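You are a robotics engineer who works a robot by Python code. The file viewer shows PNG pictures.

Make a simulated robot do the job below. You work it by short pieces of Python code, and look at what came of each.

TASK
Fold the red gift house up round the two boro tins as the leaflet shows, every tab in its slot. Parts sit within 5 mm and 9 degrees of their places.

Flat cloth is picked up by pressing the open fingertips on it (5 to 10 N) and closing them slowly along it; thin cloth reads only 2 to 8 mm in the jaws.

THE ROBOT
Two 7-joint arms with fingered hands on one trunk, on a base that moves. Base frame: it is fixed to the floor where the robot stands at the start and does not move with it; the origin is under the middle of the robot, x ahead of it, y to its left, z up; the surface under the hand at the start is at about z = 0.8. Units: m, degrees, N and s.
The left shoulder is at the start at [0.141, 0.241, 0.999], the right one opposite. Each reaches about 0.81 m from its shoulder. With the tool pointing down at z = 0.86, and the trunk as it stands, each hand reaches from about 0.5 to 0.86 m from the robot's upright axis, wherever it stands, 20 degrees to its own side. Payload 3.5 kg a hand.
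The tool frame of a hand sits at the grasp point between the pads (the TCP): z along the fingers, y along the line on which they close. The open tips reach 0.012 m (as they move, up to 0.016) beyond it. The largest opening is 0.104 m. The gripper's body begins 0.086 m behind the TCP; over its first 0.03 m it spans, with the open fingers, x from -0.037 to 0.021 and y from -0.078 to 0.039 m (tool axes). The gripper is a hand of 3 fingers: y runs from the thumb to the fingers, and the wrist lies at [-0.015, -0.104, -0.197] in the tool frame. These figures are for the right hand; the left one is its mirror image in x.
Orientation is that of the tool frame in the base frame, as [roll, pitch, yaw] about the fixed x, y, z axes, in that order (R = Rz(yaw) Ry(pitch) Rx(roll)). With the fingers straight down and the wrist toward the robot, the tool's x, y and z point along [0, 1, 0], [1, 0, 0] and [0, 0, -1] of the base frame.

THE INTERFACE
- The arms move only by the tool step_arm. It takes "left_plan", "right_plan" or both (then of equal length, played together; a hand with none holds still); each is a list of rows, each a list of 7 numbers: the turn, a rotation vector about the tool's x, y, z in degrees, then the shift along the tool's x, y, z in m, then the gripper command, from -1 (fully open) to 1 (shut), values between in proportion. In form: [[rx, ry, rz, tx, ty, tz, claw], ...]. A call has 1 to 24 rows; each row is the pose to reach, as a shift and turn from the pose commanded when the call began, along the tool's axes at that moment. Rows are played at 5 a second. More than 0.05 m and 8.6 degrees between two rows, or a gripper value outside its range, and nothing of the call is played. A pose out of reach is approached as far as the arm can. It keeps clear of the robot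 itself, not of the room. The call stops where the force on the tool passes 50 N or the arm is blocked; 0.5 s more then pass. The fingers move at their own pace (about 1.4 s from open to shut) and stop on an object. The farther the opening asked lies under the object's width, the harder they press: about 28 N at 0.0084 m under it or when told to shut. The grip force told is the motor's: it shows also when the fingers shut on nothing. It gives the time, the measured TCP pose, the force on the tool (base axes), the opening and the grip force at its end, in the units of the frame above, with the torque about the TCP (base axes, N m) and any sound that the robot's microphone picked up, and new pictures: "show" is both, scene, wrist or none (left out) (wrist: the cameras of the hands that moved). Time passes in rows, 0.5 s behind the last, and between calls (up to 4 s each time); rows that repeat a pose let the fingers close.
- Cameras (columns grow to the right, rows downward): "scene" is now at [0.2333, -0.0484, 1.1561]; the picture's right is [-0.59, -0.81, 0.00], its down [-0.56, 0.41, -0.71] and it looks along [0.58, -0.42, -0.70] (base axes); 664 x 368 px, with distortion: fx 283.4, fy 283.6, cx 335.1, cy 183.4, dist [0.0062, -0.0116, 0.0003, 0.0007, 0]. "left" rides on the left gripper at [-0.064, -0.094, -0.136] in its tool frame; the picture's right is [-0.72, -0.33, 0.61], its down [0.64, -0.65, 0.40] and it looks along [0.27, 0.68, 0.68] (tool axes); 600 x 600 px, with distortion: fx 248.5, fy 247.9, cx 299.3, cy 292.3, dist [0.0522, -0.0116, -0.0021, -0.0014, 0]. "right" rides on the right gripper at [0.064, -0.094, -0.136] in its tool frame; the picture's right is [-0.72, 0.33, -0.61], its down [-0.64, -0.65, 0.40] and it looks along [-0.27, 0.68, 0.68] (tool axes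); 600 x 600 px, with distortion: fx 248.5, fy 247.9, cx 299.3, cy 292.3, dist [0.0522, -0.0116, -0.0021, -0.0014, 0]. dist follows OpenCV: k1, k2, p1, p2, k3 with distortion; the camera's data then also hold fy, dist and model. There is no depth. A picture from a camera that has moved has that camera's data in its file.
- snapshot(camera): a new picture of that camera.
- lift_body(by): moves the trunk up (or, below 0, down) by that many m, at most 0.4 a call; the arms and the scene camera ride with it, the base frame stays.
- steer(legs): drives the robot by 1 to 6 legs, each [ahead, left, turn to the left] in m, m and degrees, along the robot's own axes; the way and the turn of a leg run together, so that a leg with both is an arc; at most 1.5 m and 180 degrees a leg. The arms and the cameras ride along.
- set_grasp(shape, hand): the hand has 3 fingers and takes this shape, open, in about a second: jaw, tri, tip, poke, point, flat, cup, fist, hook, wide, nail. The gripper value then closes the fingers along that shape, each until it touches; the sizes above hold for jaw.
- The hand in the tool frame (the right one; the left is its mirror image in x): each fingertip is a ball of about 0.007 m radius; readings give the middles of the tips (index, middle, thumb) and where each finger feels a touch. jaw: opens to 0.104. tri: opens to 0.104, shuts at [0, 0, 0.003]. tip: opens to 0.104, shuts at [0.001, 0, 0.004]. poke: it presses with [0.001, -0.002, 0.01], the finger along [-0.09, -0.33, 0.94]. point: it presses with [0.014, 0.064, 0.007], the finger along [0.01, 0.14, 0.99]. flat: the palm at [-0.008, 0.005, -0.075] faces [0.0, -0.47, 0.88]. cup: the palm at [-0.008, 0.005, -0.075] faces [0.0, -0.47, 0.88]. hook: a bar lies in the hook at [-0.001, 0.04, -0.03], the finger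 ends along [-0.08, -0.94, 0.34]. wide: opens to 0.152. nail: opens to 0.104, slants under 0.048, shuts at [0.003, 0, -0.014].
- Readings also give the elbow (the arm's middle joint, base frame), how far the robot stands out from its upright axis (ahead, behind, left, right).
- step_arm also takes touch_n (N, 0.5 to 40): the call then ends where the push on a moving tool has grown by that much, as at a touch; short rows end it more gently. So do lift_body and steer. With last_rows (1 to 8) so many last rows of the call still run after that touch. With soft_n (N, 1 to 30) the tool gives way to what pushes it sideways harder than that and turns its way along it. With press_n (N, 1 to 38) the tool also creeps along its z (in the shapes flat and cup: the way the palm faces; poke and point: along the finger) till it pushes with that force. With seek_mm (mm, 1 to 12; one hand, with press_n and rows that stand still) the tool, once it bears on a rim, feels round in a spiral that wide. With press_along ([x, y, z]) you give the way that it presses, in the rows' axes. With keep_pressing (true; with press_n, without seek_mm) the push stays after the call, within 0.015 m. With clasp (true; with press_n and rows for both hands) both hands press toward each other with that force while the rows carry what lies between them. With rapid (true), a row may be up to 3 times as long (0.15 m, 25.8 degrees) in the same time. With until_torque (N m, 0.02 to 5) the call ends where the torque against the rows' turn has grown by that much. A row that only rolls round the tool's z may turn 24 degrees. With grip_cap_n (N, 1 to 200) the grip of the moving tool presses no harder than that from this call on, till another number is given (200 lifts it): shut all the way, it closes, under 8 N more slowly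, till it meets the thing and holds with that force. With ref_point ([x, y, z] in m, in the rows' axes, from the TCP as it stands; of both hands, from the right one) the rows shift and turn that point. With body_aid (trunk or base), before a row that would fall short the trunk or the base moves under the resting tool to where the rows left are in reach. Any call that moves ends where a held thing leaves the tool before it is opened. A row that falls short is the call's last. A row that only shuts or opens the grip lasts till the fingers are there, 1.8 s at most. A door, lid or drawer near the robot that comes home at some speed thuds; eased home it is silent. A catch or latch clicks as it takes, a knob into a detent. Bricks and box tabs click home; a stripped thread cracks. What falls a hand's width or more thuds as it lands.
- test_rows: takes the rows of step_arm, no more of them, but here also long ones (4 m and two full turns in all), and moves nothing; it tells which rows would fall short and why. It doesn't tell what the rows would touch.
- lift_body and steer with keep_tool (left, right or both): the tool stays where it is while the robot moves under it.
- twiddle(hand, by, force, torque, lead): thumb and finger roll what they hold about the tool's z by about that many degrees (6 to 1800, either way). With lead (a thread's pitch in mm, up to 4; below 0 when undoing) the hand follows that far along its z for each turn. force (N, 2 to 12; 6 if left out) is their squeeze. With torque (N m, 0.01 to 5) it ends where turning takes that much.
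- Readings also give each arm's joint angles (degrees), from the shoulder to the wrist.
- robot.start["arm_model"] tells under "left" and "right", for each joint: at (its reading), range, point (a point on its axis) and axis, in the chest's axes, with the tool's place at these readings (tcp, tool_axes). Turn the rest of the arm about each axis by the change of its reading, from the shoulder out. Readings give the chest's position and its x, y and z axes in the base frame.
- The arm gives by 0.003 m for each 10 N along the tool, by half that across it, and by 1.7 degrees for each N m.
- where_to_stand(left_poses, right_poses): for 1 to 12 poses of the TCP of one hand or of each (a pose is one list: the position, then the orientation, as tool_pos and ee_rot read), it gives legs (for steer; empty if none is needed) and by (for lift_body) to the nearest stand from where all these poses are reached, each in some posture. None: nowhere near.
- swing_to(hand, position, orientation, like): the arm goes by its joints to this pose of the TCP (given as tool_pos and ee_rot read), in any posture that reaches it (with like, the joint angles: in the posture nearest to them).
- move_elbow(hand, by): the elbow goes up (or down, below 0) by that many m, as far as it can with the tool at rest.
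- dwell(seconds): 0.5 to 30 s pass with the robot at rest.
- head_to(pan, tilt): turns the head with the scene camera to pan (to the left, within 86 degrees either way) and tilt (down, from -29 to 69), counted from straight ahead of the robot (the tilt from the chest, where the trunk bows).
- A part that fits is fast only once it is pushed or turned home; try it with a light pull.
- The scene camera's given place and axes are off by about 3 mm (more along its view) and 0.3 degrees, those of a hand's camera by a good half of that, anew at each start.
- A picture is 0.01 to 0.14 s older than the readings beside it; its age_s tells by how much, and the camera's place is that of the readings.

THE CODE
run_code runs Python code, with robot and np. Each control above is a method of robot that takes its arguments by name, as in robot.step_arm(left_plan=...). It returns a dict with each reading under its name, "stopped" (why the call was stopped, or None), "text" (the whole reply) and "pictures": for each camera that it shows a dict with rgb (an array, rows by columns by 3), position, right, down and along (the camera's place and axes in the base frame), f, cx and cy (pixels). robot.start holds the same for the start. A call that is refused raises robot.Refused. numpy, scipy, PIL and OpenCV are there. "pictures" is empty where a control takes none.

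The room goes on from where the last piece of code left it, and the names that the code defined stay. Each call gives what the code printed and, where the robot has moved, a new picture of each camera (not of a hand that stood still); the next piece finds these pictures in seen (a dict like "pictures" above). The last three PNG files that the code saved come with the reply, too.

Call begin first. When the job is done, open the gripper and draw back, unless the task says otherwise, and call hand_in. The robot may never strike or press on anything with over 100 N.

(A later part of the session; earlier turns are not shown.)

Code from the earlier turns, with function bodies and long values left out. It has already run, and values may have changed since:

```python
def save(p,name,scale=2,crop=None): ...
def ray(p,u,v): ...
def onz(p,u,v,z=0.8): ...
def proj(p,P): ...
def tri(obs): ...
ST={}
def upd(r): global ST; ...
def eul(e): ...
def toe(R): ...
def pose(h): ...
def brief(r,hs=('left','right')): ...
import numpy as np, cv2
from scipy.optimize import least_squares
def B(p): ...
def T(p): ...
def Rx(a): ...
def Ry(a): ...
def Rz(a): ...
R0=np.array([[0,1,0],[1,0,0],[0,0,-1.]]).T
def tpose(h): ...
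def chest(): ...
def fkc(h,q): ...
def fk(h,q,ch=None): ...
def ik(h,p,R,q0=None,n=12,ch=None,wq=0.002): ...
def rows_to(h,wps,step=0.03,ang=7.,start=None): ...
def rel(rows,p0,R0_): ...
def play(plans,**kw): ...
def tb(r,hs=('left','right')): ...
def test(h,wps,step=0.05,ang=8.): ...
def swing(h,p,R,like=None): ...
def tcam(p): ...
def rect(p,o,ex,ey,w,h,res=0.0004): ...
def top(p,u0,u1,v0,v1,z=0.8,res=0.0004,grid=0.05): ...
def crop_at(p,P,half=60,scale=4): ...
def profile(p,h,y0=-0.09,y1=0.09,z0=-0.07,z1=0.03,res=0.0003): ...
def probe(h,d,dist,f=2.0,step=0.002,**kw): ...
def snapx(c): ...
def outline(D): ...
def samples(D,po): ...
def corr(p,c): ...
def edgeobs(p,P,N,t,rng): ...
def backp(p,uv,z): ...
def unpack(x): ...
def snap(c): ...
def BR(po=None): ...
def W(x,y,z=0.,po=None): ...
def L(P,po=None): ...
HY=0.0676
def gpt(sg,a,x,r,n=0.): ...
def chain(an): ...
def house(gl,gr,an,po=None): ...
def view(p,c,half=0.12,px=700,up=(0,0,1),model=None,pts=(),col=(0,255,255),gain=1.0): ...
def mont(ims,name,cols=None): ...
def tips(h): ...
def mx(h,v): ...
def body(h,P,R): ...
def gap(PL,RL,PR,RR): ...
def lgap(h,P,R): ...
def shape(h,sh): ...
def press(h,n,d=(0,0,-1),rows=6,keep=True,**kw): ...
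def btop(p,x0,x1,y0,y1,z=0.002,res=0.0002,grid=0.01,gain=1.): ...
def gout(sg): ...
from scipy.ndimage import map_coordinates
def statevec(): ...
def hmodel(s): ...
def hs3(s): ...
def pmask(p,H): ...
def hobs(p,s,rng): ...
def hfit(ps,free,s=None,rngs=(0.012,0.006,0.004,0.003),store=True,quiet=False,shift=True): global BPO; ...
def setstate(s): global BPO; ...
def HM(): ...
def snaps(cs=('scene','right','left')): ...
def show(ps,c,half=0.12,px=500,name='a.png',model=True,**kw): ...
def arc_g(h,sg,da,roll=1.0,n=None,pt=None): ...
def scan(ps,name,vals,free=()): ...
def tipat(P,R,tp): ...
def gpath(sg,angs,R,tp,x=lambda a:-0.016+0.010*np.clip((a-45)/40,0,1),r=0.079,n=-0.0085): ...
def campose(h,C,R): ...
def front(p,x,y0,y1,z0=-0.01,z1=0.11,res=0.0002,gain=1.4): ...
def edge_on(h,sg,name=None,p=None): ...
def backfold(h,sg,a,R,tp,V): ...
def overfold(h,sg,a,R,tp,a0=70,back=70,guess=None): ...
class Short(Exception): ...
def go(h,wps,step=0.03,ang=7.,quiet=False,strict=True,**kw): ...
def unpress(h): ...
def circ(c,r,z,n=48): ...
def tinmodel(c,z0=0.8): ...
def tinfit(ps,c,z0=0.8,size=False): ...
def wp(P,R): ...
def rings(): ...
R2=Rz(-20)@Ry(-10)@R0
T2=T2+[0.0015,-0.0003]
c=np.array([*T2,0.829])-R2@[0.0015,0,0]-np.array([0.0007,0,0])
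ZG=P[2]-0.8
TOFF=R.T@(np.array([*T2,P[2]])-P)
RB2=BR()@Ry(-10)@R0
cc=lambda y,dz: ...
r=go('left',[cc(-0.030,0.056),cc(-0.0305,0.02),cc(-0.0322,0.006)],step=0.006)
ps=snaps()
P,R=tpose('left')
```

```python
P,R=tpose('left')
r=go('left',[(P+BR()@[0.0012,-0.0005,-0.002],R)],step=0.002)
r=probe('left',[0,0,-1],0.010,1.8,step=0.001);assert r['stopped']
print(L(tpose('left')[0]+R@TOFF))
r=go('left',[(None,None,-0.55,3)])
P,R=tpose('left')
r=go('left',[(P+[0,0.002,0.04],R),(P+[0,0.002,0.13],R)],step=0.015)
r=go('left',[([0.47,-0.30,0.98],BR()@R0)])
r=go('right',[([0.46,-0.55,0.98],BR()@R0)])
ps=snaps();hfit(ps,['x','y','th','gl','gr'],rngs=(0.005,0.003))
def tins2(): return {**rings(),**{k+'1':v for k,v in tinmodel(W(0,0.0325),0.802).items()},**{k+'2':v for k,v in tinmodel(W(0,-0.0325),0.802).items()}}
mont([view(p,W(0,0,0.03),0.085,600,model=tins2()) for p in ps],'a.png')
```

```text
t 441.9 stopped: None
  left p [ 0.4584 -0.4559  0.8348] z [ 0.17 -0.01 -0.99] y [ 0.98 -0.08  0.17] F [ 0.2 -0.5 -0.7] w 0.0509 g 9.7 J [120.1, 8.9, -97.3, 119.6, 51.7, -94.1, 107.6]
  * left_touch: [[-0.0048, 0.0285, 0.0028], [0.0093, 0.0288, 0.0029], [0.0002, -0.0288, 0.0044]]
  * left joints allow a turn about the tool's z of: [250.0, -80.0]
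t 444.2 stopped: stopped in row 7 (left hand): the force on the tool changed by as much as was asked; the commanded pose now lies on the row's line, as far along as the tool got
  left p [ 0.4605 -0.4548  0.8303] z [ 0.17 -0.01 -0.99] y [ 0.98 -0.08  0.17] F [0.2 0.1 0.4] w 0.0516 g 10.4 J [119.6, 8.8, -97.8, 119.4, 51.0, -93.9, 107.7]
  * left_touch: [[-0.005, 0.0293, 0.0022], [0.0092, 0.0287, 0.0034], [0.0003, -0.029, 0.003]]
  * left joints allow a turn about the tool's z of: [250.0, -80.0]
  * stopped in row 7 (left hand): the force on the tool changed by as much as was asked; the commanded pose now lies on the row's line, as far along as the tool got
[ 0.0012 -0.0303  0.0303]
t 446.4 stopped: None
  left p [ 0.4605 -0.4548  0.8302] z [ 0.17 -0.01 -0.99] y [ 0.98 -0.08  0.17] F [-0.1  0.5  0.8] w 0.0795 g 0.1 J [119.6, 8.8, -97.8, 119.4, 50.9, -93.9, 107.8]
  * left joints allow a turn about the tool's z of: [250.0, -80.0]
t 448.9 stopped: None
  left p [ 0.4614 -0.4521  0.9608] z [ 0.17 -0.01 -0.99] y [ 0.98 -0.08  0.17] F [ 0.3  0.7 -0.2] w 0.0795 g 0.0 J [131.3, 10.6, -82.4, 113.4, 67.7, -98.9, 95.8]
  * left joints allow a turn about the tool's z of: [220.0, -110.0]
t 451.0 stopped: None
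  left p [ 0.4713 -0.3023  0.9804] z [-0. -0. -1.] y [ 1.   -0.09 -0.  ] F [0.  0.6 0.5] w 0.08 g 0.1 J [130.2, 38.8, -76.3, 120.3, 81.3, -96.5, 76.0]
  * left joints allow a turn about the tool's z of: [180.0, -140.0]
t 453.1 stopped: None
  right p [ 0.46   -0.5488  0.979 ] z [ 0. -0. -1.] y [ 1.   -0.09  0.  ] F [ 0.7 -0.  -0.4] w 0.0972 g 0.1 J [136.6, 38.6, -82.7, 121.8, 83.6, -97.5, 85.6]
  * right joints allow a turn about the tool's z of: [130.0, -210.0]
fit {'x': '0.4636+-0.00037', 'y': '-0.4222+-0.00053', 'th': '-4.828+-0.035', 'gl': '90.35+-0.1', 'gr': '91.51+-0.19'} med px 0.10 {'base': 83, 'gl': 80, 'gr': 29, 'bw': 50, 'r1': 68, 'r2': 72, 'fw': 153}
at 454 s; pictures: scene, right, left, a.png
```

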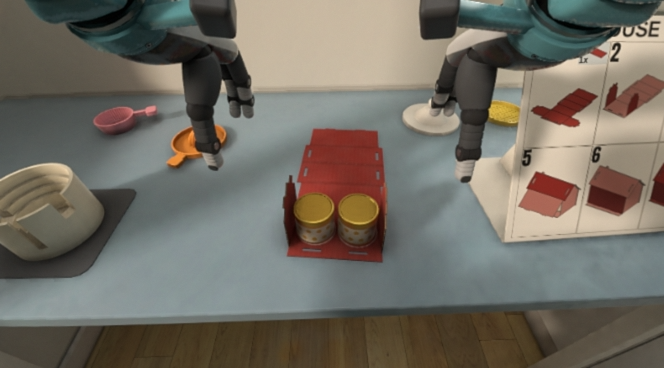

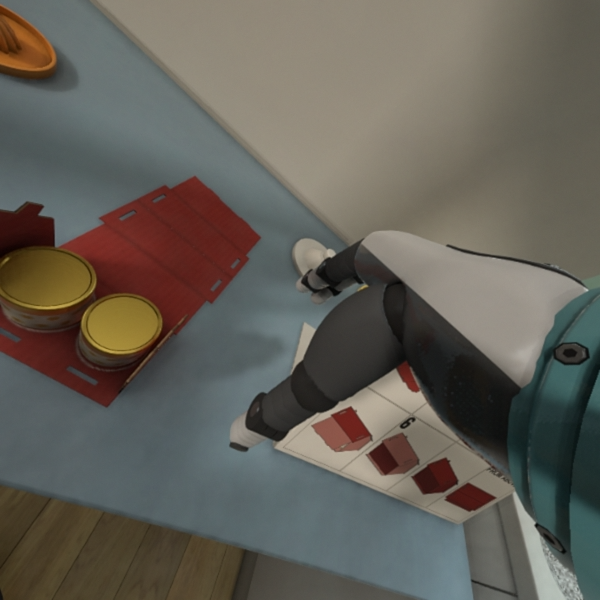

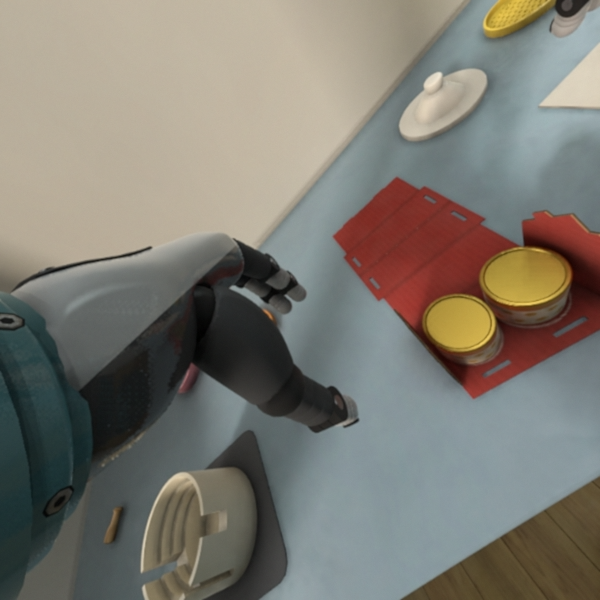

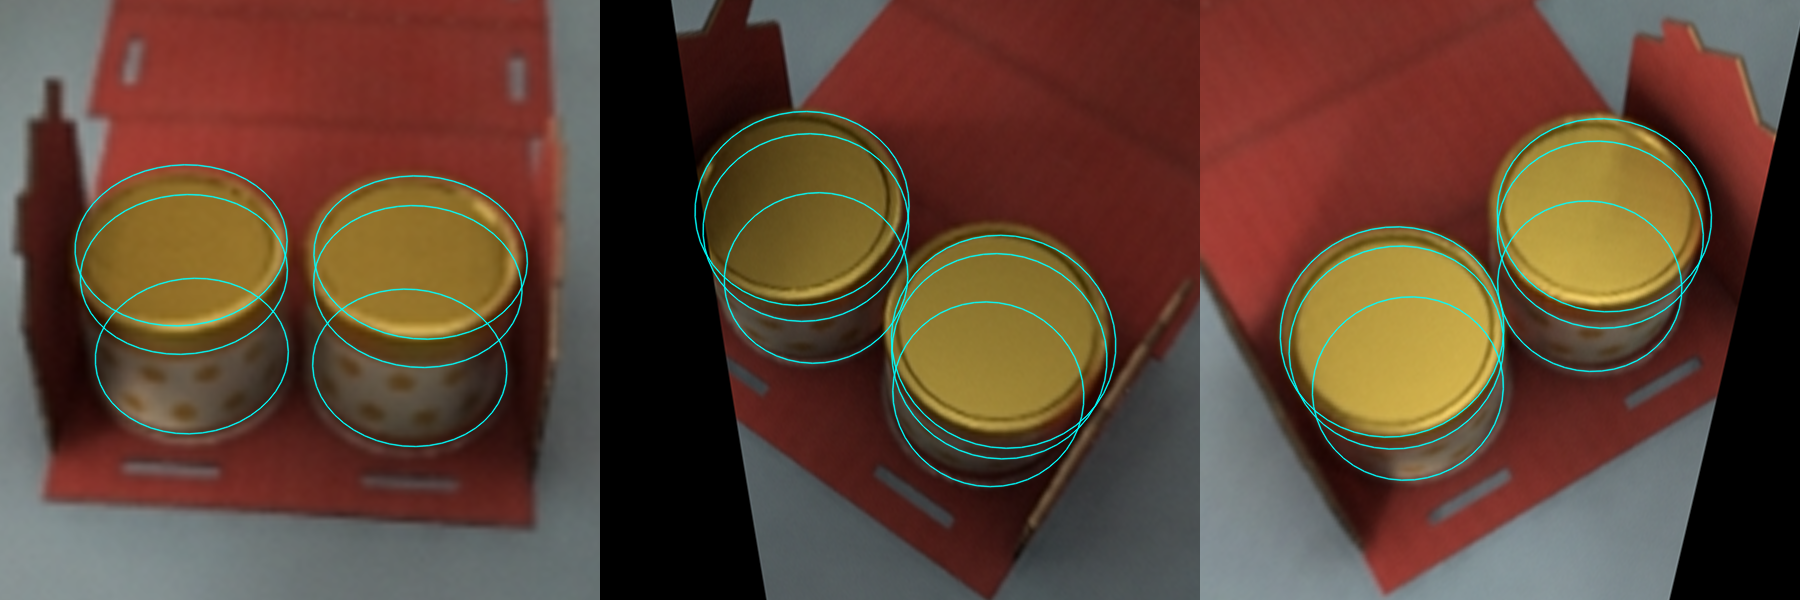

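```python
def lidfit(ps,y0,H=None):
    # per view: blank pose from that view alone, then groove circle
    obs=[]
    for p in ps:
        s1=hfit([p],['x','y','th'],rngs=(0.004,0.003),shift=False,store=False,quiet=True);po=np.array([s1[0],s1[1],np.radians(s1[2])])
        im=p['rgb'].astype(float)[...,:2].sum(2);rr=np.arange(0.019,0.0295,0.0001);pts=[];c=np.array([0,y0])
        for it in range(3):
            pts=[];xy=[]
            for a in np.linspace(0,2*np.pi,60,endpoint=False):
                P=np.array([W(c[0]+r*np.cos(a),c[1]+r*np.sin(a),0.052,po=po) for r in rr[[0,-1]]]);P=np.linspace(P[0],P[1],len(rr));uv=proj(p,P)
                g=map_coordinates(im,[uv[:,1],uv[:,0]],order=3);d=g[:-24]+g[24:]-2*g[12:-12];k=d.argmax()+12
                if d.max()>15: pts.append(uv[k]);xy.append(c+rr[k]*np.array([np.cos(a),np.sin(a)]))
            xy=np.array(xy);so=least_squares(lambda x:(np.linalg.norm(xy-x[:2],axis=1)-x[2])/0.0003,[*c,0.025],loss='cauchy',x_scale=0.001);c=so.x[:2]
        obs.append((p,po,np.array(pts)))
    def f(x):
        return np.concatenate([(np.linalg.norm(np.array([L(q,po) for q in backp(p,uv,0.8+x[3])])[:,:2]-x[:2],axis=1)-x[2])/0.0003 for p,po,uv in obs]+([[(x[3]-H)/0.00005]] if H else []))
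    so=least_squares(f,[*c,0.025,0.052],loss='cauchy',x_scale=0.001);print('lid x,y,r,z mm',(so.x*1000).round(1),np.median(np.abs(so.fun))*0.3);return so.x
a=lidfit(ps[1:],0.0325);b=lidfit(ps[1:],-0.0315)
mont([btop(p,-0.06,0.06,-0.08,0.08,z=0.052,res=0.0002) for p in ps[1:]],'a.png')
```

```text
lid x,y,r,z mm [-0.7 33.1 25.5 53.7] 0.11072579373124643
lid x,y,r,z mm [  1.7 -30.7  25.4  54.1] 0.06700140685159464
at 454 s; pictures: a.png
```

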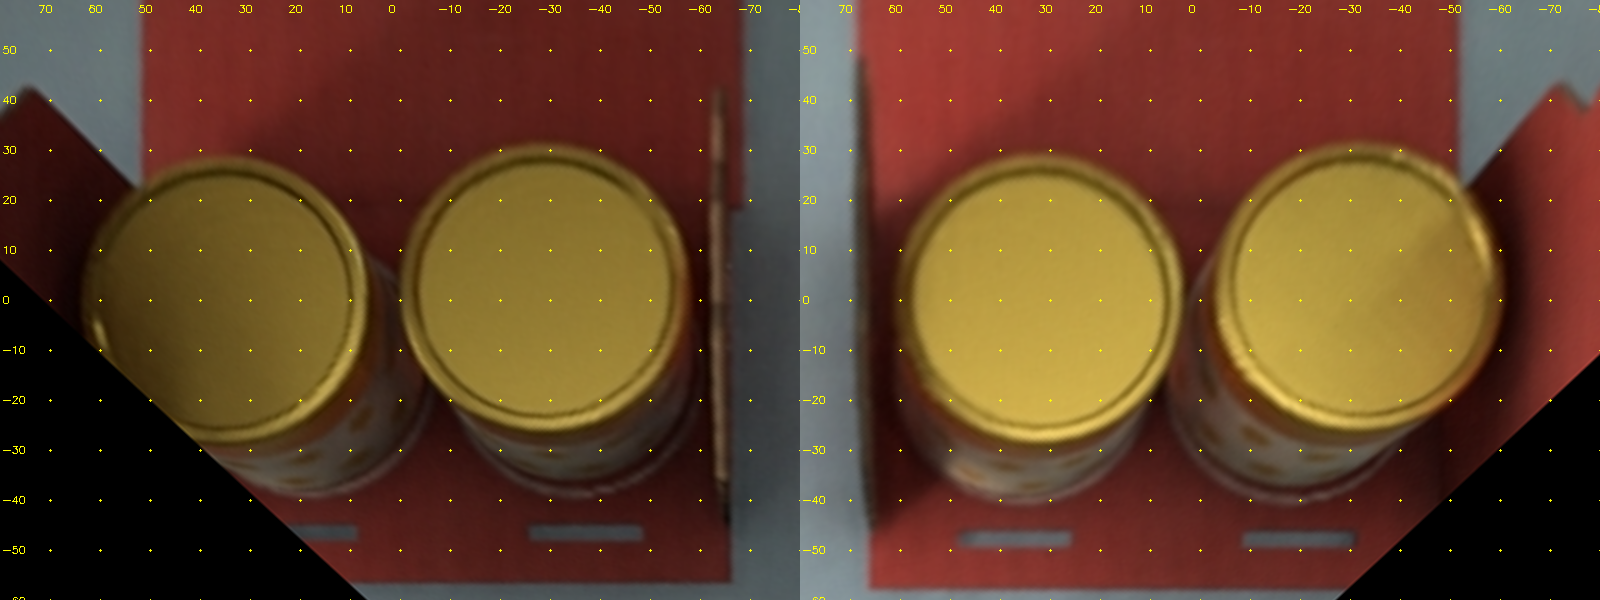

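```python
RB=BR()@R0;TOFF=np.array([-0.0015,0,0])
cc=lambda x,y,z:(W(x,y,z)-RB@TOFF,RB)
r=go('left',[([0.47,-0.24,0.98],RB)],quiet=True)
print(gap(*tpose('left'),*cc(0,-0.03,0.13)))
r=go('right',[(*cc(0.0017,-0.031,0.14),-0.5),cc(0.0017,-0.031,0.11)],grip_cap_n=200)
r=go('right',[cc(0.0017,-0.031,0.034)],step=0.012,touch_n=3);assert not r['stopped']
r=go('right',[cc(0.001,-0.0315,0.032)],quiet=True)
r=go('right',[(None,None,1.0,6)],grip_cap_n=8)
P,R=tpose('right');print(L(P+R@TOFF))
r=go('right',[(P+[0,0,0.003],R)],step=0.002)
ps=snaps()
mont([view(p,W(0,-0.03,0.02),0.06,600,model=tins2()) for p in ps],'a.png')
s1=hfit([ps[1]],['x','y','th'],rngs=(0.004,0.003),shift=False,store=False);po=np.array([s1[0],s1[1],np.radians(s1[2])])
P,R=tpose('right');print(L(P+R@TOFF,po),[L(t,po) for t in tips('right')])
```

```text
(0.042, (6, 6))
t 459.6 stopped: None
  right p [ 0.4625 -0.4512  0.9088] z [-0. -0. -1.] y [ 1.   -0.08 -0.  ] F [-1.2 -0.1  0.3] w 0.0782 g 0.1 J [128.2, 20.1, -88.8, 117.4, 73.4, -95.8, 99.9]
  * right joints allow a turn about the tool's z of: [120.0, -230.0]
t 463.1 stopped: None
  right p [ 0.4621 -0.4529  0.8363] z [-0.  0. -1.] y [ 1.   -0.08 -0.  ] F [-0.   0.1  0. ] w 0.0782 g 0.1 J [122.5, 19.9, -96.8, 121.0, 63.9, -91.5, 106.0]
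  * right joints allow a turn about the tool's z of: [120.0, -240.0]
t 466.4 stopped: None
  right p [ 0.4617 -0.4521  0.832 ] z [ 0.  0. -1.] y [ 1.   -0.08  0.  ] F [ 0.3 -0.   0.9] w 0.0512 g 8.4 J [122.0, 19.8, -97.3, 121.4, 62.7, -91.5, 106.7]
  * right_touch: [[0.0047, 0.0265, 0.0038], [-0.0102, 0.0249, 0.004], [0.0008, -0.03, 0.0025]]
  * right joints allow a turn about the tool's z of: [120.0, -240.0]
[ 0.0006 -0.0314  0.032 ]
t 467.3 stopped: None
  right p [ 0.4639 -0.4511  0.8337] z [ 0.  0. -1.] y [ 1.   -0.08  0.  ] F [ 0.5 -0.8  0.4] w 0.0512 g 8.4 J [122.2, 19.7, -97.0, 121.1, 63.1, -91.6, 106.4]
  * right_touch: [[0.0042, 0.027, 0.0042], [-0.0103, 0.0261, 0.0044], [-0.0005, -0.0294, 0.0029]]
  * right joints allow a turn about the tool's z of: [120.0, -240.0]
fit {'x': '0.4632+-5.5e-05', 'y': '-0.422+-5.1e-05', 'th': '-4.999+-0.031'} med px 0.16 {'base': 31, 'gl': 40, 'gr': 17, 'bw': 7, 'r1': 12, 'r2': 12, 'fw': 48}
[ 0.0032 -0.0304  0.0337] [array([ 0.034 , -0.0232,  0.0301]), array([ 0.0348, -0.039 ,  0.0295]), array([-0.0329, -0.0288,  0.0305])]
at 467 s; pictures: scene, right, left, a.png
```

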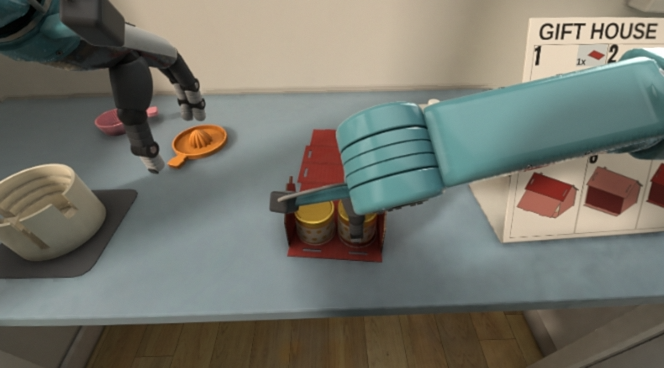

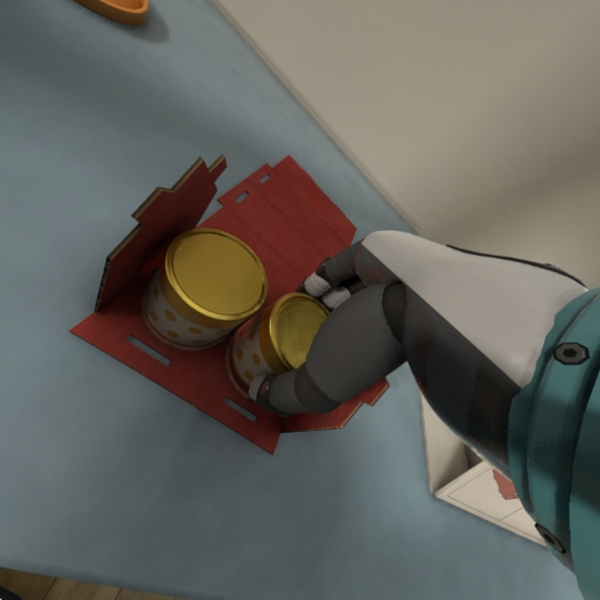

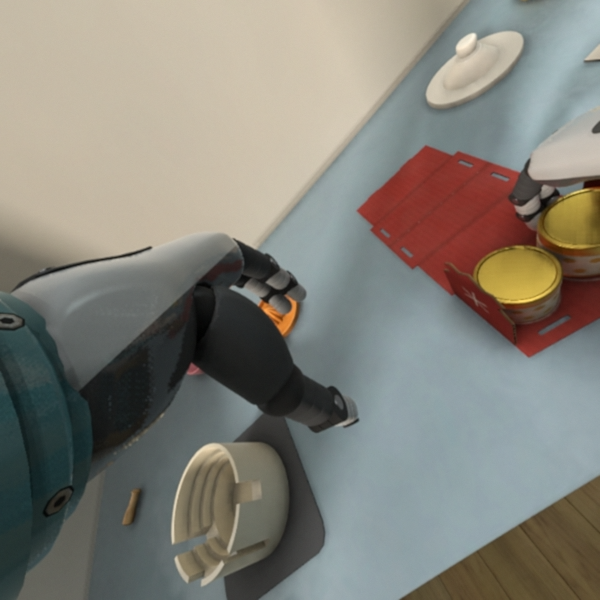

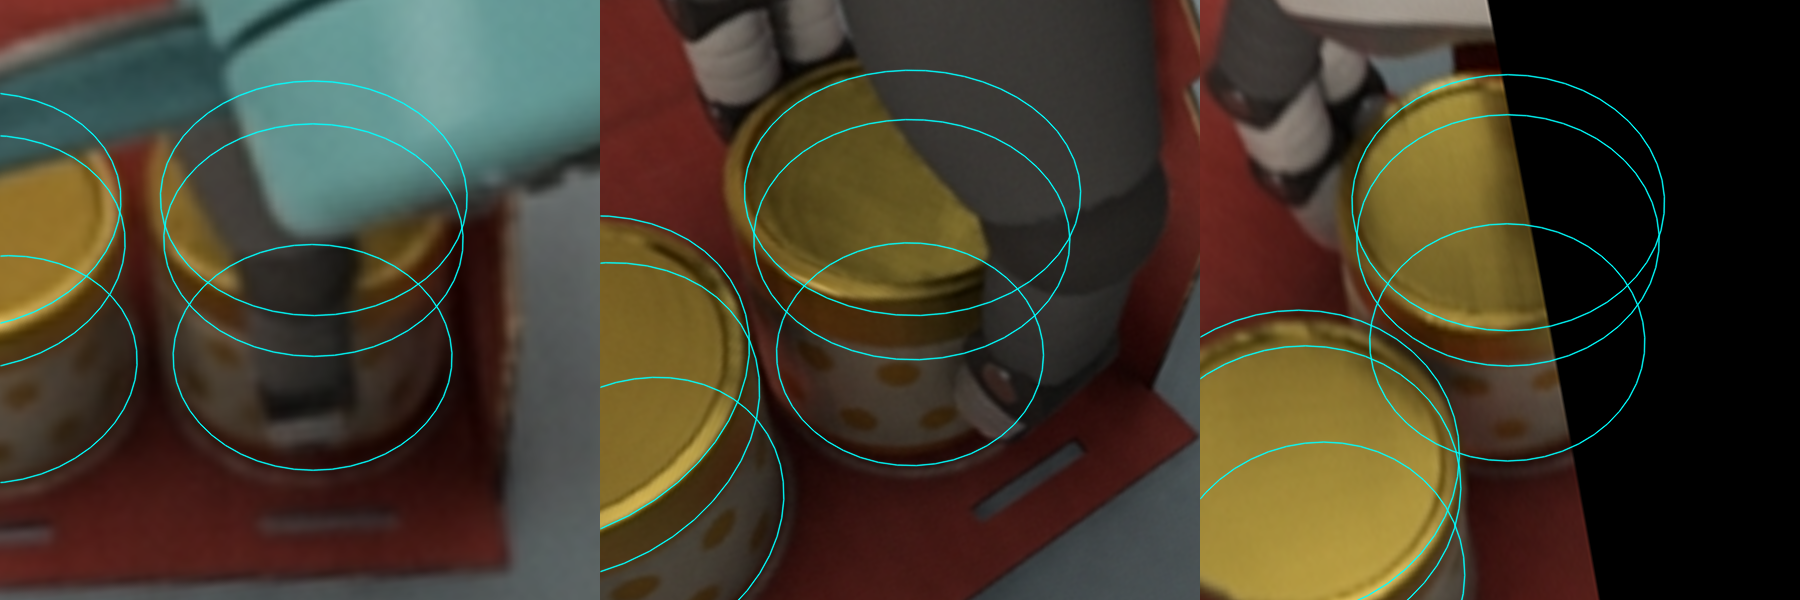

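```python
P,R=tpose('right')
r=go('right',[(P+BR()@[-0.002,-0.0027,0],R)],step=0.002)
r=probe('right',[0,0,-1],0.008,1.8,step=0.001);assert r['stopped']
print(L(tpose('right')[0]+R@TOFF))
r=go('right',[(None,None,-0.55,3)])
P,R=tpose('right')
r=go('right',[(P+[0,0.002,0.04],R),(P+[0,0.002,0.13],R)],step=0.015)
r=go('right',[([0.46,-0.55,0.98],BR()@R0)],quiet=True)
r=go('left',[([0.47,-0.30,0.98],BR()@R0)],quiet=True)
ps=snaps();hfit(ps,['x','y','th','gl','gr'],rngs=(0.005,0.003))
a=lidfit(ps[1:],0.0325);b=lidfit(ps[1:],-0.0325)
```

```text
t 468.1 stopped: None
  right p [ 0.4605 -0.4555  0.8328] z [ 0.01  0.   -1.  ] y [ 1.   -0.08  0.01] F [-0.5  0.8 -0.8] w 0.051 g 8.2 J [122.2, 20.3, -97.0, 122.2, 63.0, -91.9, 106.8]
  * right_touch: [[0.005, 0.0272, 0.0043], [-0.0097, 0.0262, 0.0043], [-0.0002, -0.0302, 0.003]]
  * right joints allow a turn about the tool's z of: [120.0, -250.0]
t 469.9 stopped: stopped in row 6 (right hand): the force on the tool changed by as much as was asked; the commanded pose now lies on the row's line, as far along as the tool got
  right p [ 0.4611 -0.4547  0.8315] z [ 0.  0. -1.] y [ 1.   -0.08  0.  ] F [ 0.3 -0.   0.1] w 0.0511 g 8.2 J [121.9, 20.3, -97.2, 122.1, 62.6, -91.8, 106.8]
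  * right_touch: [[0.0052, 0.0271, 0.0039], [-0.011, 0.026, 0.0041], [0.0002, -0.0301, 0.0032]]
  * right joints allow a turn about the tool's z of: [120.0, -250.0]
  * stopped in row 6 (right hand): the force on the tool changed by as much as was asked; the commanded pose now lies on the row's line, as far along as the tool got
[ 0.0003 -0.0341  0.0315]
t 471.6 stopped: None
  right p [ 0.4611 -0.4547  0.8314] z [ 0.  0. -1.] y [ 1.   -0.08  0.  ] F [-0.5 -0.4 -0.6] w 0.0792 g 0.1 J [121.8, 20.3, -97.2, 122.1, 62.6, -91.8, 106.8]
  * right joints allow a turn about the tool's z of: [120.0, -250.0]
t 473.9 stopped: None
  right p [ 0.4634 -0.4533  0.959 ] z [ 0.  0. -1.] y [ 1.   -0.08  0.  ] F [-0.5 -0.3 -0.4] w 0.0792 g 0.0 J [134.8, 20.3, -84.1, 113.4, 80.3, -98.3, 95.4]
  * right joints allow a turn about the tool's z of: [120.0, -180.0]
fit {'x': '0.4628+-0.00051', 'y': '-0.4218+-0.00045', 'th': '-4.918+-0.036', 'gl': '90.39+-0.11', 'gr': '91.52+-0.17'} med px 0.11 {'base': 86, 'gl': 79, 'gr': 30, 'bw': 50, 'r1': 68, 'r2': 72, 'fw': 153}
lid x,y,r,z mm [-0.7 33.1 25.5 53.5] 0.1588011148084389
lid x,y,r,z mm [  0.1 -34.   25.6  53.1] 0.1105990418322038
at 476 s; pictures: scene, right, left
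```

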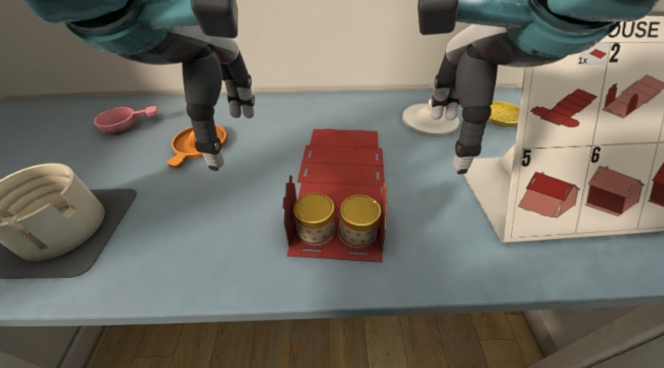

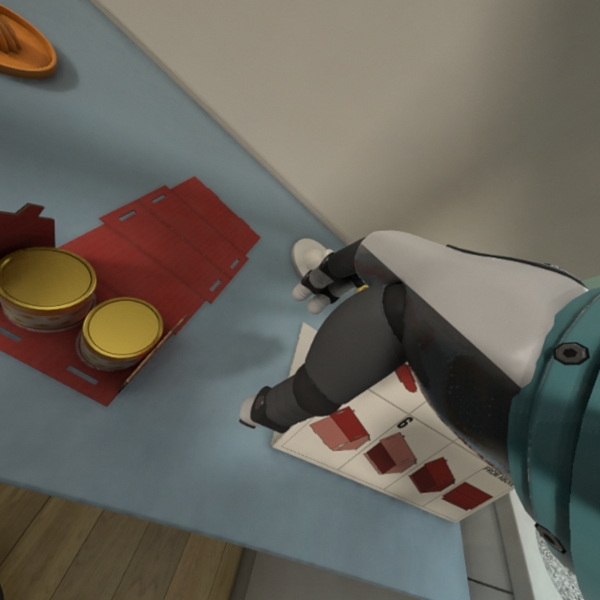

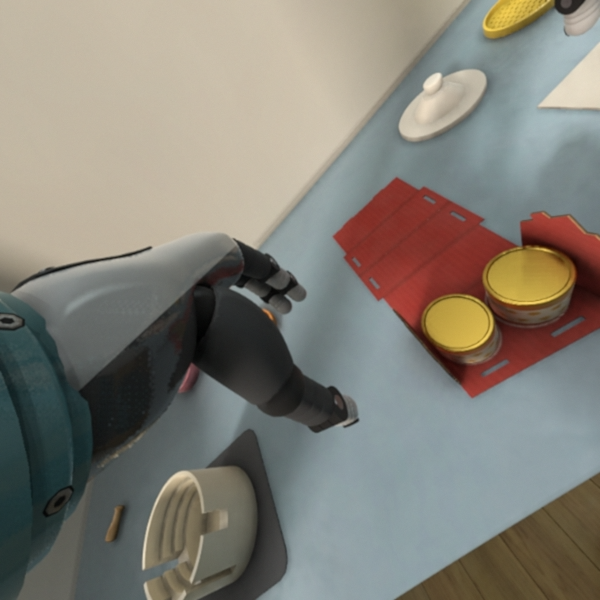

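```python
r=go('left',[([0.45,-0.24,0.98],BR()@Rz(-30)@R0)],quiet=True)
shape('left','point');shape('right','point');upd(robot.dwell(seconds=0.5))
TPL=np.array([-0.0138,0.063,0.0002]);TPR=np.array([0.0143,0.063,0.0])
def VV(h):
    sg=1 if h=='left' else -1
    return campose(h,W(-0.165,sg*HY,0.175),BR()@R0)
def toview(h):
    V=VV(h);P,R=tpose(h)
    go(h,[(np.array([V[0][0],V[0][1],max(P[2],0.93)]),V[1]),V],quiet=True);upd(robot.dwell(seconds=0.5))
def eo(h,name=None):
    sg=1 if h=='left' else -1
    p=snap(h);hfit([p],['x','y','th'],rngs=(0.004,0.003),shift=False,quiet=True);e=edge_on(h,sg,p=p)
    if name: mont([front(p,-0.0376,sg*0.07-0.04,sg*0.07+0.04,z1=0.14)],name)
    return [float(x) for x in e]
toview('right');print(eo('right'))
def trim(sg,target=0.0,side=+1,maxn=14):
    """side=+1: finger inside, pushes outward"""
    h='left' if sg<0 else 'right';o='right' if sg<0 else 'left';tp=TPL if h=='left' else TPR
    R=BR()@Rz(60*sg)@R0;e0=eo(o)[1]
    y=HY-e0*1e-3-0.0135
    w=[tipat(W(0,sg*0.03,0.135),R,tp),tipat(W(0.002,sg*(y-0.004),0.10),R,tp),tipat(W(0.002,sg*y,0.080),R,tp)]
    print(gap(*(w[-1] if h=='left' else tpose('left')),*(w[-1] if h=='right' else tpose('right'))))
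    go(h,w,step=0.015,quiet=True)
    for i in range(maxn):
        e=eo(o);print(i,e,L(tips(h)[0]),ST.get(h+'_touch'))
        if e[1]<target+0.35: break
        d=0.0012 if e[1]>e0-0.15 else max(0.0004,min(0.0012,(e[1]-target)*0.6e-3))
        P,Rr=tpose(h);go(h,[(P+BR()@[0,sg*d,0],Rr)],quiet=True,strict=False)
    P,Rr=tpose(h);go(h,[(P+BR()@[0,-sg*0.012,0],Rr),(P+BR()@[0,-sg*0.02,0.055],Rr)],step=0.01,quiet=True)
    print('final',eo(o,'a.png'))
trim(-1)
```

```text
Traceback (most recent call last):
  File "code67", line 15, in <module>
    toview('right');print(eo('right'))
    ~~~~~~^^^^^^^^^
  File "code67", line 9, in toview
    go(h,[(np.array([V[0][0],V[0][1],max(P[2],0.93)]),V[1]),V],quiet=True);upd(robot.dwell(seconds=0.5))
    ~~^^^^^^^^^^^^^^^^^^^^^^^^^^^^^^^^^^^^^^^^^^^^^^^^^^^^^^^^^^^^^^^^^^^^
  File "code41", line 7, in go
    if 'fall short' in t: raise Short('not moved: '+t)
                          ^^^^^^^^^^^^^^^^^^^^^^^^^^^^
Short: not moved: right hand would fall short: row 6, 7, 8 (row 6: joint 4 at its end (1 is at the shoulder); short by 0.005 m and 0.0 degrees; the last pose is in reach with the trunk moved by 0.1 m; with body_aid the robot looks for a place from which the rows are in reach)
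right fingertips at the last pose, as now bent (base frame): [[0.288, -0.633, 0.839], [0.215, -0.632, 0.896], [0.26, -0.619, 0.866]]
at 482 s; pictures: scene, right, left
```

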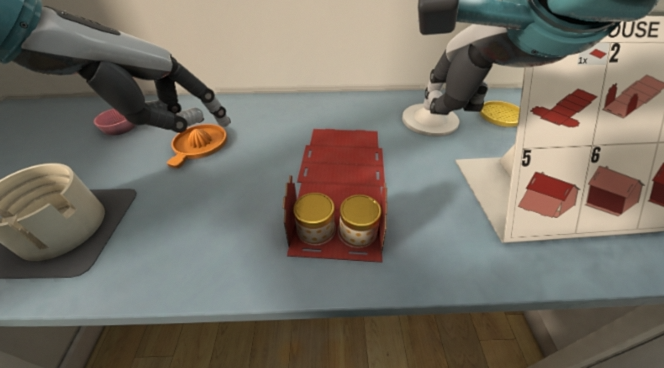

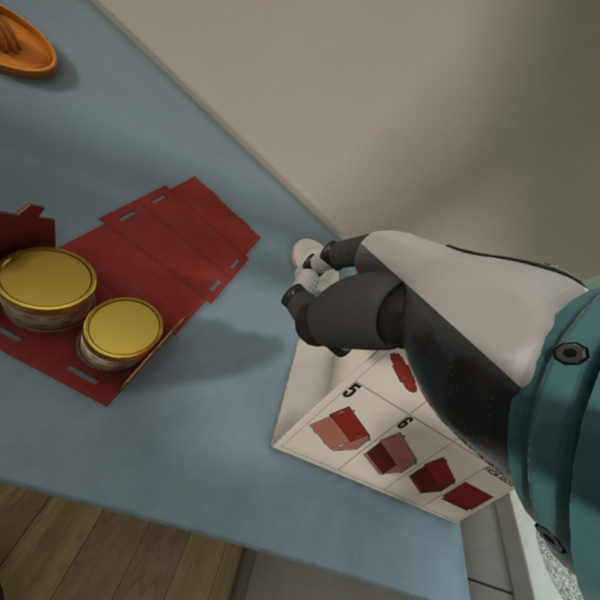

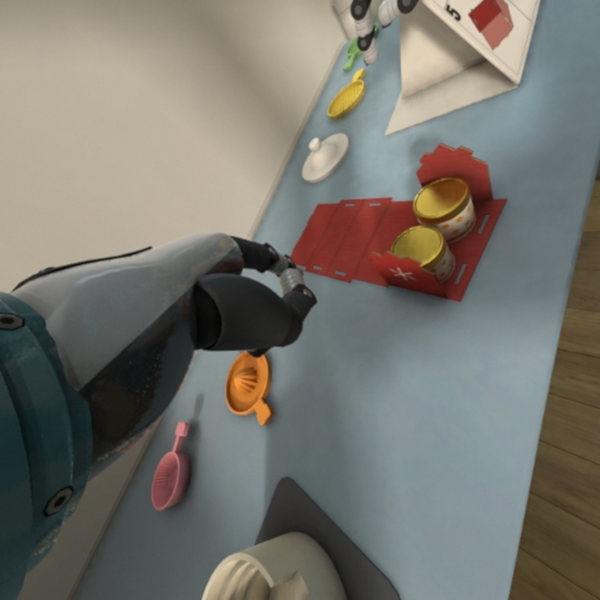

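```python
r=upd(robot.steer(legs=[[-0.045,0.0,0]]));print(T([*ST['robot x, y, heading'][:2],0]))
def VV(h):
    sg=1 if h=='left' else -1
    return campose(h,W(-0.15,sg*HY,0.18),BR()@R0)
def toview(h):
    V=VV(h);P,R=tpose(h)
    go(h,[(np.array([V[0][0],V[0][1],max(P[2],0.93)]),V[1]),V],quiet=True);upd(robot.dwell(seconds=0.5))
def eo(h,name=None):
    sg=1 if h=='left' else -1
    p=snap(h);hfit([p],['x','y','th'],rngs=(0.004,0.003),shift=False,quiet=True);e=edge_on(h,sg,p=p)
    if name: mont([front(p,-0.0376,sg*0.07-0.04,sg*0.07+0.04,z1=0.14)],name)
    return [float(x) for x in e]
toview('right');print(eo('right','b.png'))
def trim(sg,target=0.0,maxn=14):
    h='left' if sg<0 else 'right';o='right' if sg<0 else 'left';tp=TPL if h=='left' else TPR
    R=BR()@Rz(60*sg)@R0;e0=eo(o)[1]
    y=HY-e0*1e-3-0.0135
    w=[tipat(W(0,sg*0.03,0.135),R,tp),tipat(W(0.002,sg*(y-0.004),0.10),R,tp),tipat(W(0.002,sg*y,0.080),R,tp)]
    print(gap(*(w[-1] if h=='left' else tpose('left')),*(w[-1] if h=='right' else tpose('right'))),lgap(h,*w[-1]))
    go(h,w,step=0.015,quiet=True)
    for i in range(maxn):
        e=eo(o);print(i,e,L(tips(h)[0]),ST.get(h+'_touch'))
        if e[1]<target+0.35: break
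        d=0.0012 if e[1]>e0-0.15 else max(0.0004,min(0.0012,(e[1]-target)*0.6e-3))
        P,Rr=tpose(h);go(h,[(P+BR()@[0,sg*d,0],Rr)],quiet=True,strict=False)
    P,Rr=tpose(h);go(h,[(P+BR()@[0,-sg*0.012,0],Rr),(P+BR()@[0,-sg*0.02,0.055],Rr)],step=0.01,quiet=True)
    print('final',eo(o,'a.png'))
trim(-1)
```

```text
[-0.0905 -0.4124  0.    ]
[10.97, 11.02, 3.35]
(0.091, (6, 6)) 0.227
0 [10.98, 11.03, 3.38] [ 0.0014 -0.0459  0.0798] None
1 [10.98, 11.03, 3.34] [ 0.0031 -0.0462  0.0803] None
2 [10.98, 11.02, 3.34] [ 0.0023 -0.0463  0.0824] None
3 [10.99, 11.0, 3.34] [ 0.0019 -0.0476  0.0815] None
4 [10.98, 11.01, 3.34] [ 0.0021 -0.0484  0.0819] None
5 [10.97, 11.02, 3.35] [ 0.0024 -0.0507  0.0805] None
6 [10.98, 11.02, 3.32] [ 0.0018 -0.051   0.0808] None
7 [10.99, 11.04, 3.35] [ 0.0019 -0.0527  0.0799] None
8 [10.99, 11.06, 3.41] [ 0.0015 -0.0533  0.0803] None
9 [10.98, 11.04, 3.37] [ 0.0007 -0.0545  0.0802] None
10 [10.98, 11.04, 3.35] [ 0.0002 -0.0554  0.0813] None
11 [10.97, 11.03, 2.98] [ 0.0011 -0.0581  0.0805] None
12 [10.98, 11.02, 1.98] [ 0.0005 -0.0583  0.0812] None
13 [10.98, 11.03, 0.83] [ 0.0005 -0.0594  0.081 ] None
final [10.98, 11.03, -0.84]
at 498 s; pictures: scene, right, left, b.png, a.png
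```

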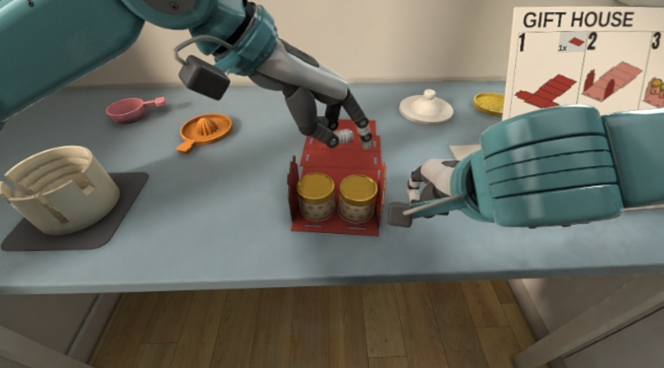

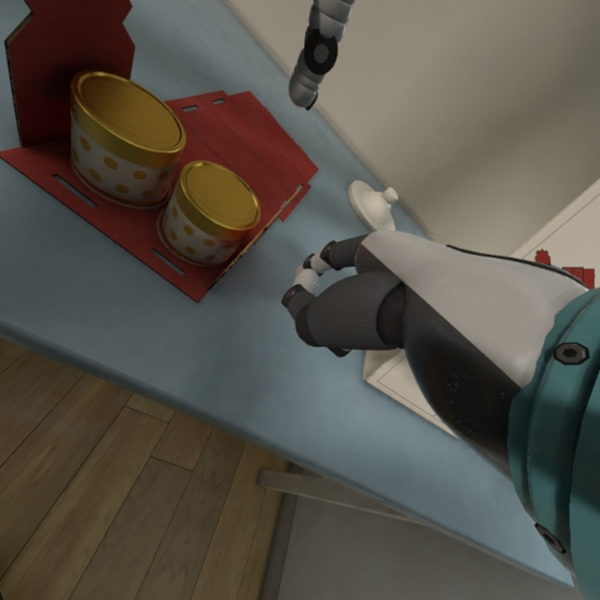

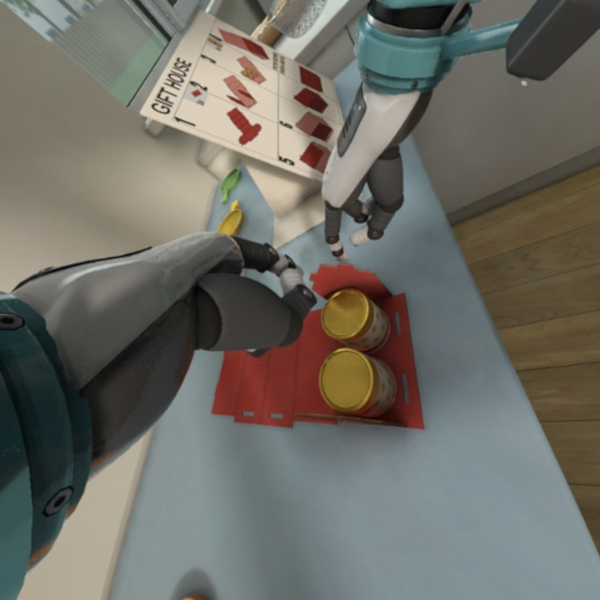

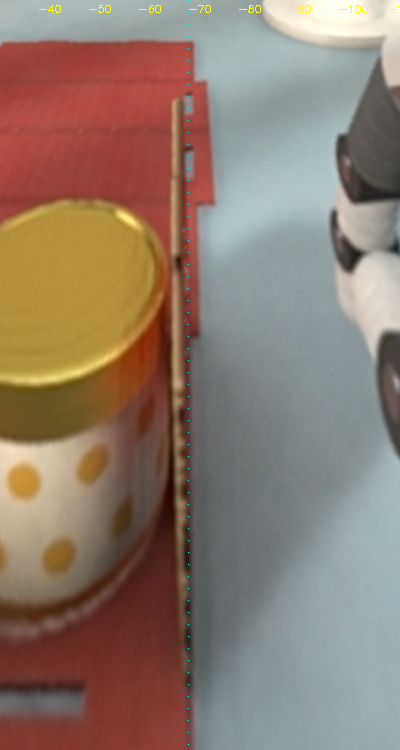

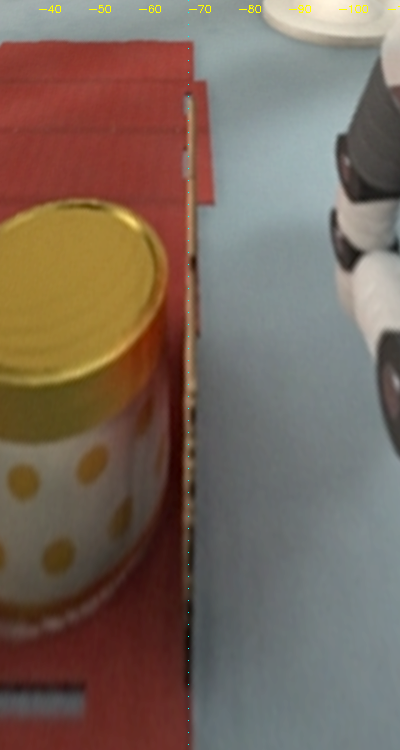

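```python
def edge_on(h,sg,name=None,p=None,lo=-0.006,hi=0.0045):
    p=p or snap(h);out=[]
    ys=np.arange(lo,hi,0.0001);im=p['rgb'].astype(float)
    for (x0,z0),(x1,z1) in(((-0.0365,0.063),(-0.028,0.0715)),((-0.027,0.082),(-0.021,0.088)),((-0.010,0.0895),(-0.002,0.0975))):
        pr=0
        for t in np.linspace(0,1,9):
            P=np.array([W(x0+(x1-x0)*t,sg*(HY-y),z0+(z1-z0)*t) for y in ys]);uv=proj(p,P)
            g=map_coordinates(im[...,1],[uv[:,1],uv[:,0]],order=3);b=map_coordinates(im[...,2],[uv[:,1],uv[:,0]],order=3)
            pr=pr+(g-b)
        pr=pr/9-np.median(pr/9);k=pr[:-8].argmax();w=np.where(np.abs(ys-ys[k])<0.0015,np.clip(pr-0.4*pr[k],0,None),0);out.append(round(1000*(w*ys).sum()/w.sum(),2))
    return out
print('right',eo('right'))
P,R=tpose('left');go('left',[(W(-0.05,0.15,0.15),BR()@R0)],quiet=True)
P,R=tpose('right');go('right',[(P+[0,0,0.11],R)],quiet=True)
toview('left');print('left',eo('left','b.png'))
def trim(sg,target=0.0,maxn=16):
    h='left' if sg<0 else 'right';o='right' if sg<0 else 'left';tp=TPL if h=='left' else TPR
    R=BR()@Rz(60*sg)@R0;e0=eo(o)[2];assert e0<4.2
    y=HY-e0*1e-3-0.0125
    w=[tipat(W(0,sg*0.03,0.135),R,tp),tipat(W(0.002,sg*(y-0.004),0.10),R,tp),tipat(W(0.002,sg*y,0.080),R,tp)]
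    print(gap(*(w[-1] if h=='left' else tpose('left')),*(w[-1] if h=='right' else tpose('right'))),lgap(h,*w[-1]))
    go(h,w,step=0.015,quiet=True)
    for i in range(maxn):
        e=eo(o);print(i,e,L(tips(h)[0]),ST.get(h+'_touch'))
        if e[2]<target+0.5: break
        d=0.001 if e[2]>e0-0.15 else max(0.0004,min(0.001,(e[2]-target)*0.5e-3))
        P,Rr=tpose(h);go(h,[(P+BR()@[0,sg*d,0],Rr)],quiet=True,strict=False)
    P,Rr=tpose(h);go(h,[(P+BR()@[0,-sg*0.012,0],Rr),(P+BR()@[0,-sg*0.02,0.055],Rr)],step=0.01,quiet=True)
    print('final',eo(o,'a.png'))
trim(1,0.2)
```

```text
right [-0.34, -0.53, -0.86]
left [0.9, 1.15, 1.19]
(0.083, (6, 6)) 0.164
0 [1.0, 1.19, 1.26] [0.0027 0.0528 0.0786] None
1 [0.91, 1.15, 1.21] [0.0029 0.0528 0.0786] None
2 [0.93, 1.17, 1.21] [0.0047 0.0518 0.0769] None
3 [0.92, 1.15, 1.18] [0.0044 0.0555 0.0781] None
4 [0.98, 1.15, 1.23] [0.0021 0.0543 0.0775] None
5 [0.99, 1.17, 1.25] [0.0036 0.0556 0.0777] None
6 [0.96, 1.15, 1.22] [0.0034 0.0573 0.0794] None
7 [0.92, 1.17, 1.16] [0.0034 0.0576 0.0794] None
8 [0.88, 0.96, 0.96] [0.0027 0.0582 0.078 ] None
9 [0.34, 0.13, 0.11] [0.0028 0.0591 0.0774] None
final [0.24, -0.08, -0.29]
at 512 s; pictures: scene, right, left, b.png, a.png
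```

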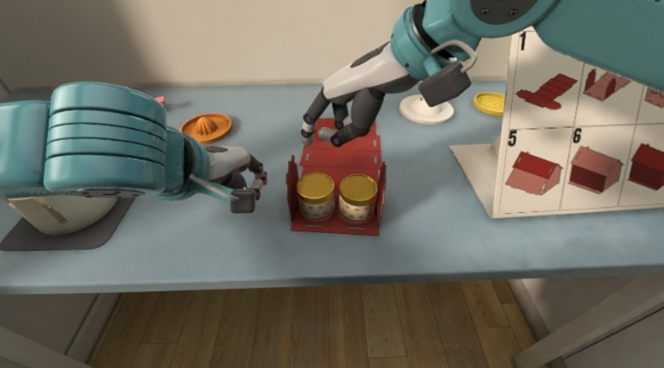

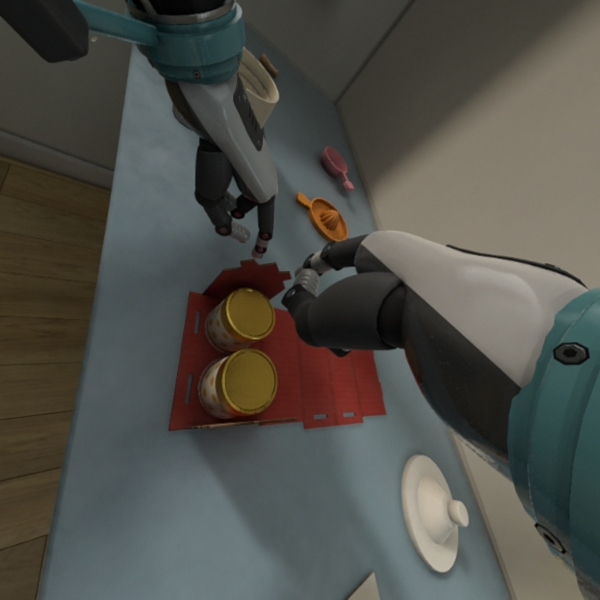

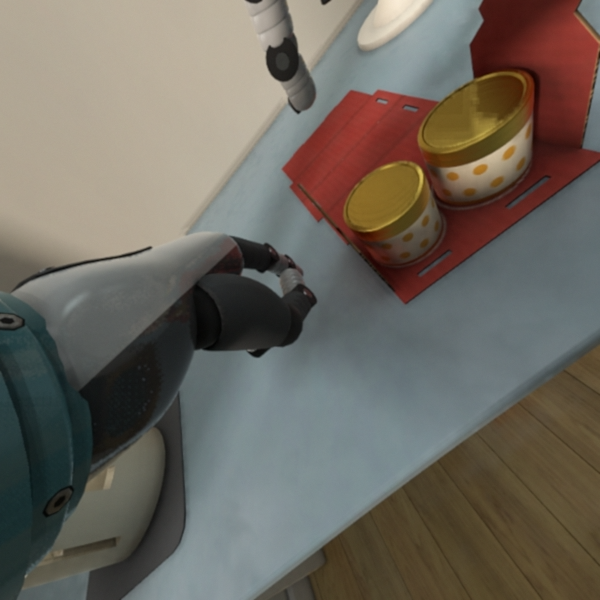

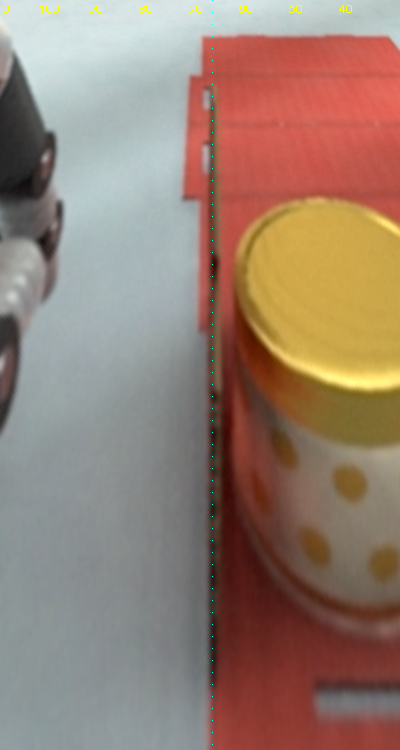

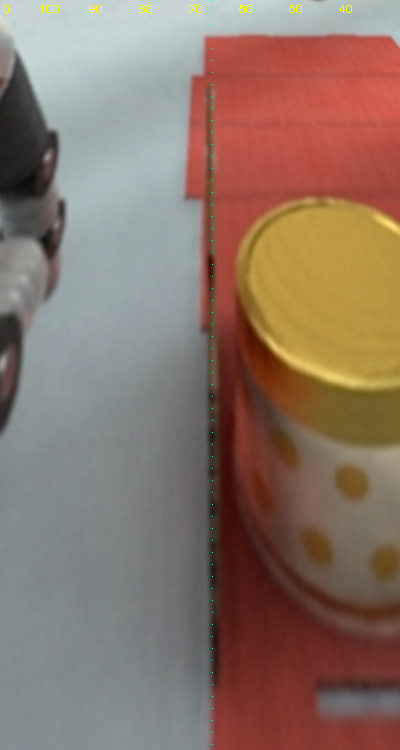

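```python
go('right',[([0.40,-0.57,0.97],R0)],quiet=True)
P,R=tpose('left');go('left',[(P+[0,0,0.13],R),([0.48,-0.33,0.98],R0)],quiet=True)
shape('left','nail');go('left',[(None,None,0.35)],quiet=True,grip_cap_n=200)
r=upd(robot.steer(legs=[[0.11,0.0,0]]));print(T([*ST['robot x, y, heading'][:2],0]))
r=upd(robot.head_to(pan=0,tilt=42))
ps=snaps();hfit(ps,['x','y','th'],rngs=(0.006,0.004,0.003))
RN=BR()@Ry(7)@R0;print(ST['left_fingertips'],RN[:,1])
NI=np.array(ST['left_fingertips'][0])+[0,-0.0055,0.0075]   # index nail edge in the tool frame
w=[tipat(W(0.279,0.008,0.06),RN,NI),tipat(W(0.279,0.008,0.010),RN,NI)]
print(gap(*w[-1],*tpose('right')))
r=go('left',w)
r=go('left',w[-1:],quiet=True)
print([L(t) for t in tips('left')])
ps=snaps();show(ps,W(0.26,0.008,0.01),0.06)
```

```text
[ 0.0173 -0.4159  0.    ]
fit {'x': '0.4627+-0.00041', 'y': '-0.4224+-0.00049', 'th': '-4.864+-0.033'} med px 0.13 {'base': 51, 'gl': 55, 'gr': 27, 'bw': 46, 'r1': 72, 'r2': 72, 'fw': 153}
[[-0.0022, 0.0249, -0.0143], [0.0091, -0.0039, -0.0478], [-0.0013, -0.0251, -0.0152]] [ 0.989  -0.0842 -0.1219]
(0.11, (6, 0))
t 524.7 stopped: None
  left p [ 0.7197 -0.4341  0.8023] z [-0.12  0.01 -0.99] y [ 0.99 -0.09 -0.12] F [ 0.7 -0.8 -0.4] w 0.0334 g 0.1 J [109.2, 2.4, -87.2, 57.5, 64.5, -73.7, 53.9]
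  * left joints allow a turn about the tool's z of: [60.0, -40.0]
[array([0.2858, 0.0088, 0.0198]), array([0.2613, 0.0202, 0.0565]), array([0.2362, 0.0098, 0.0267])]
at 525 s; pictures: scene, right, left, a.png
```

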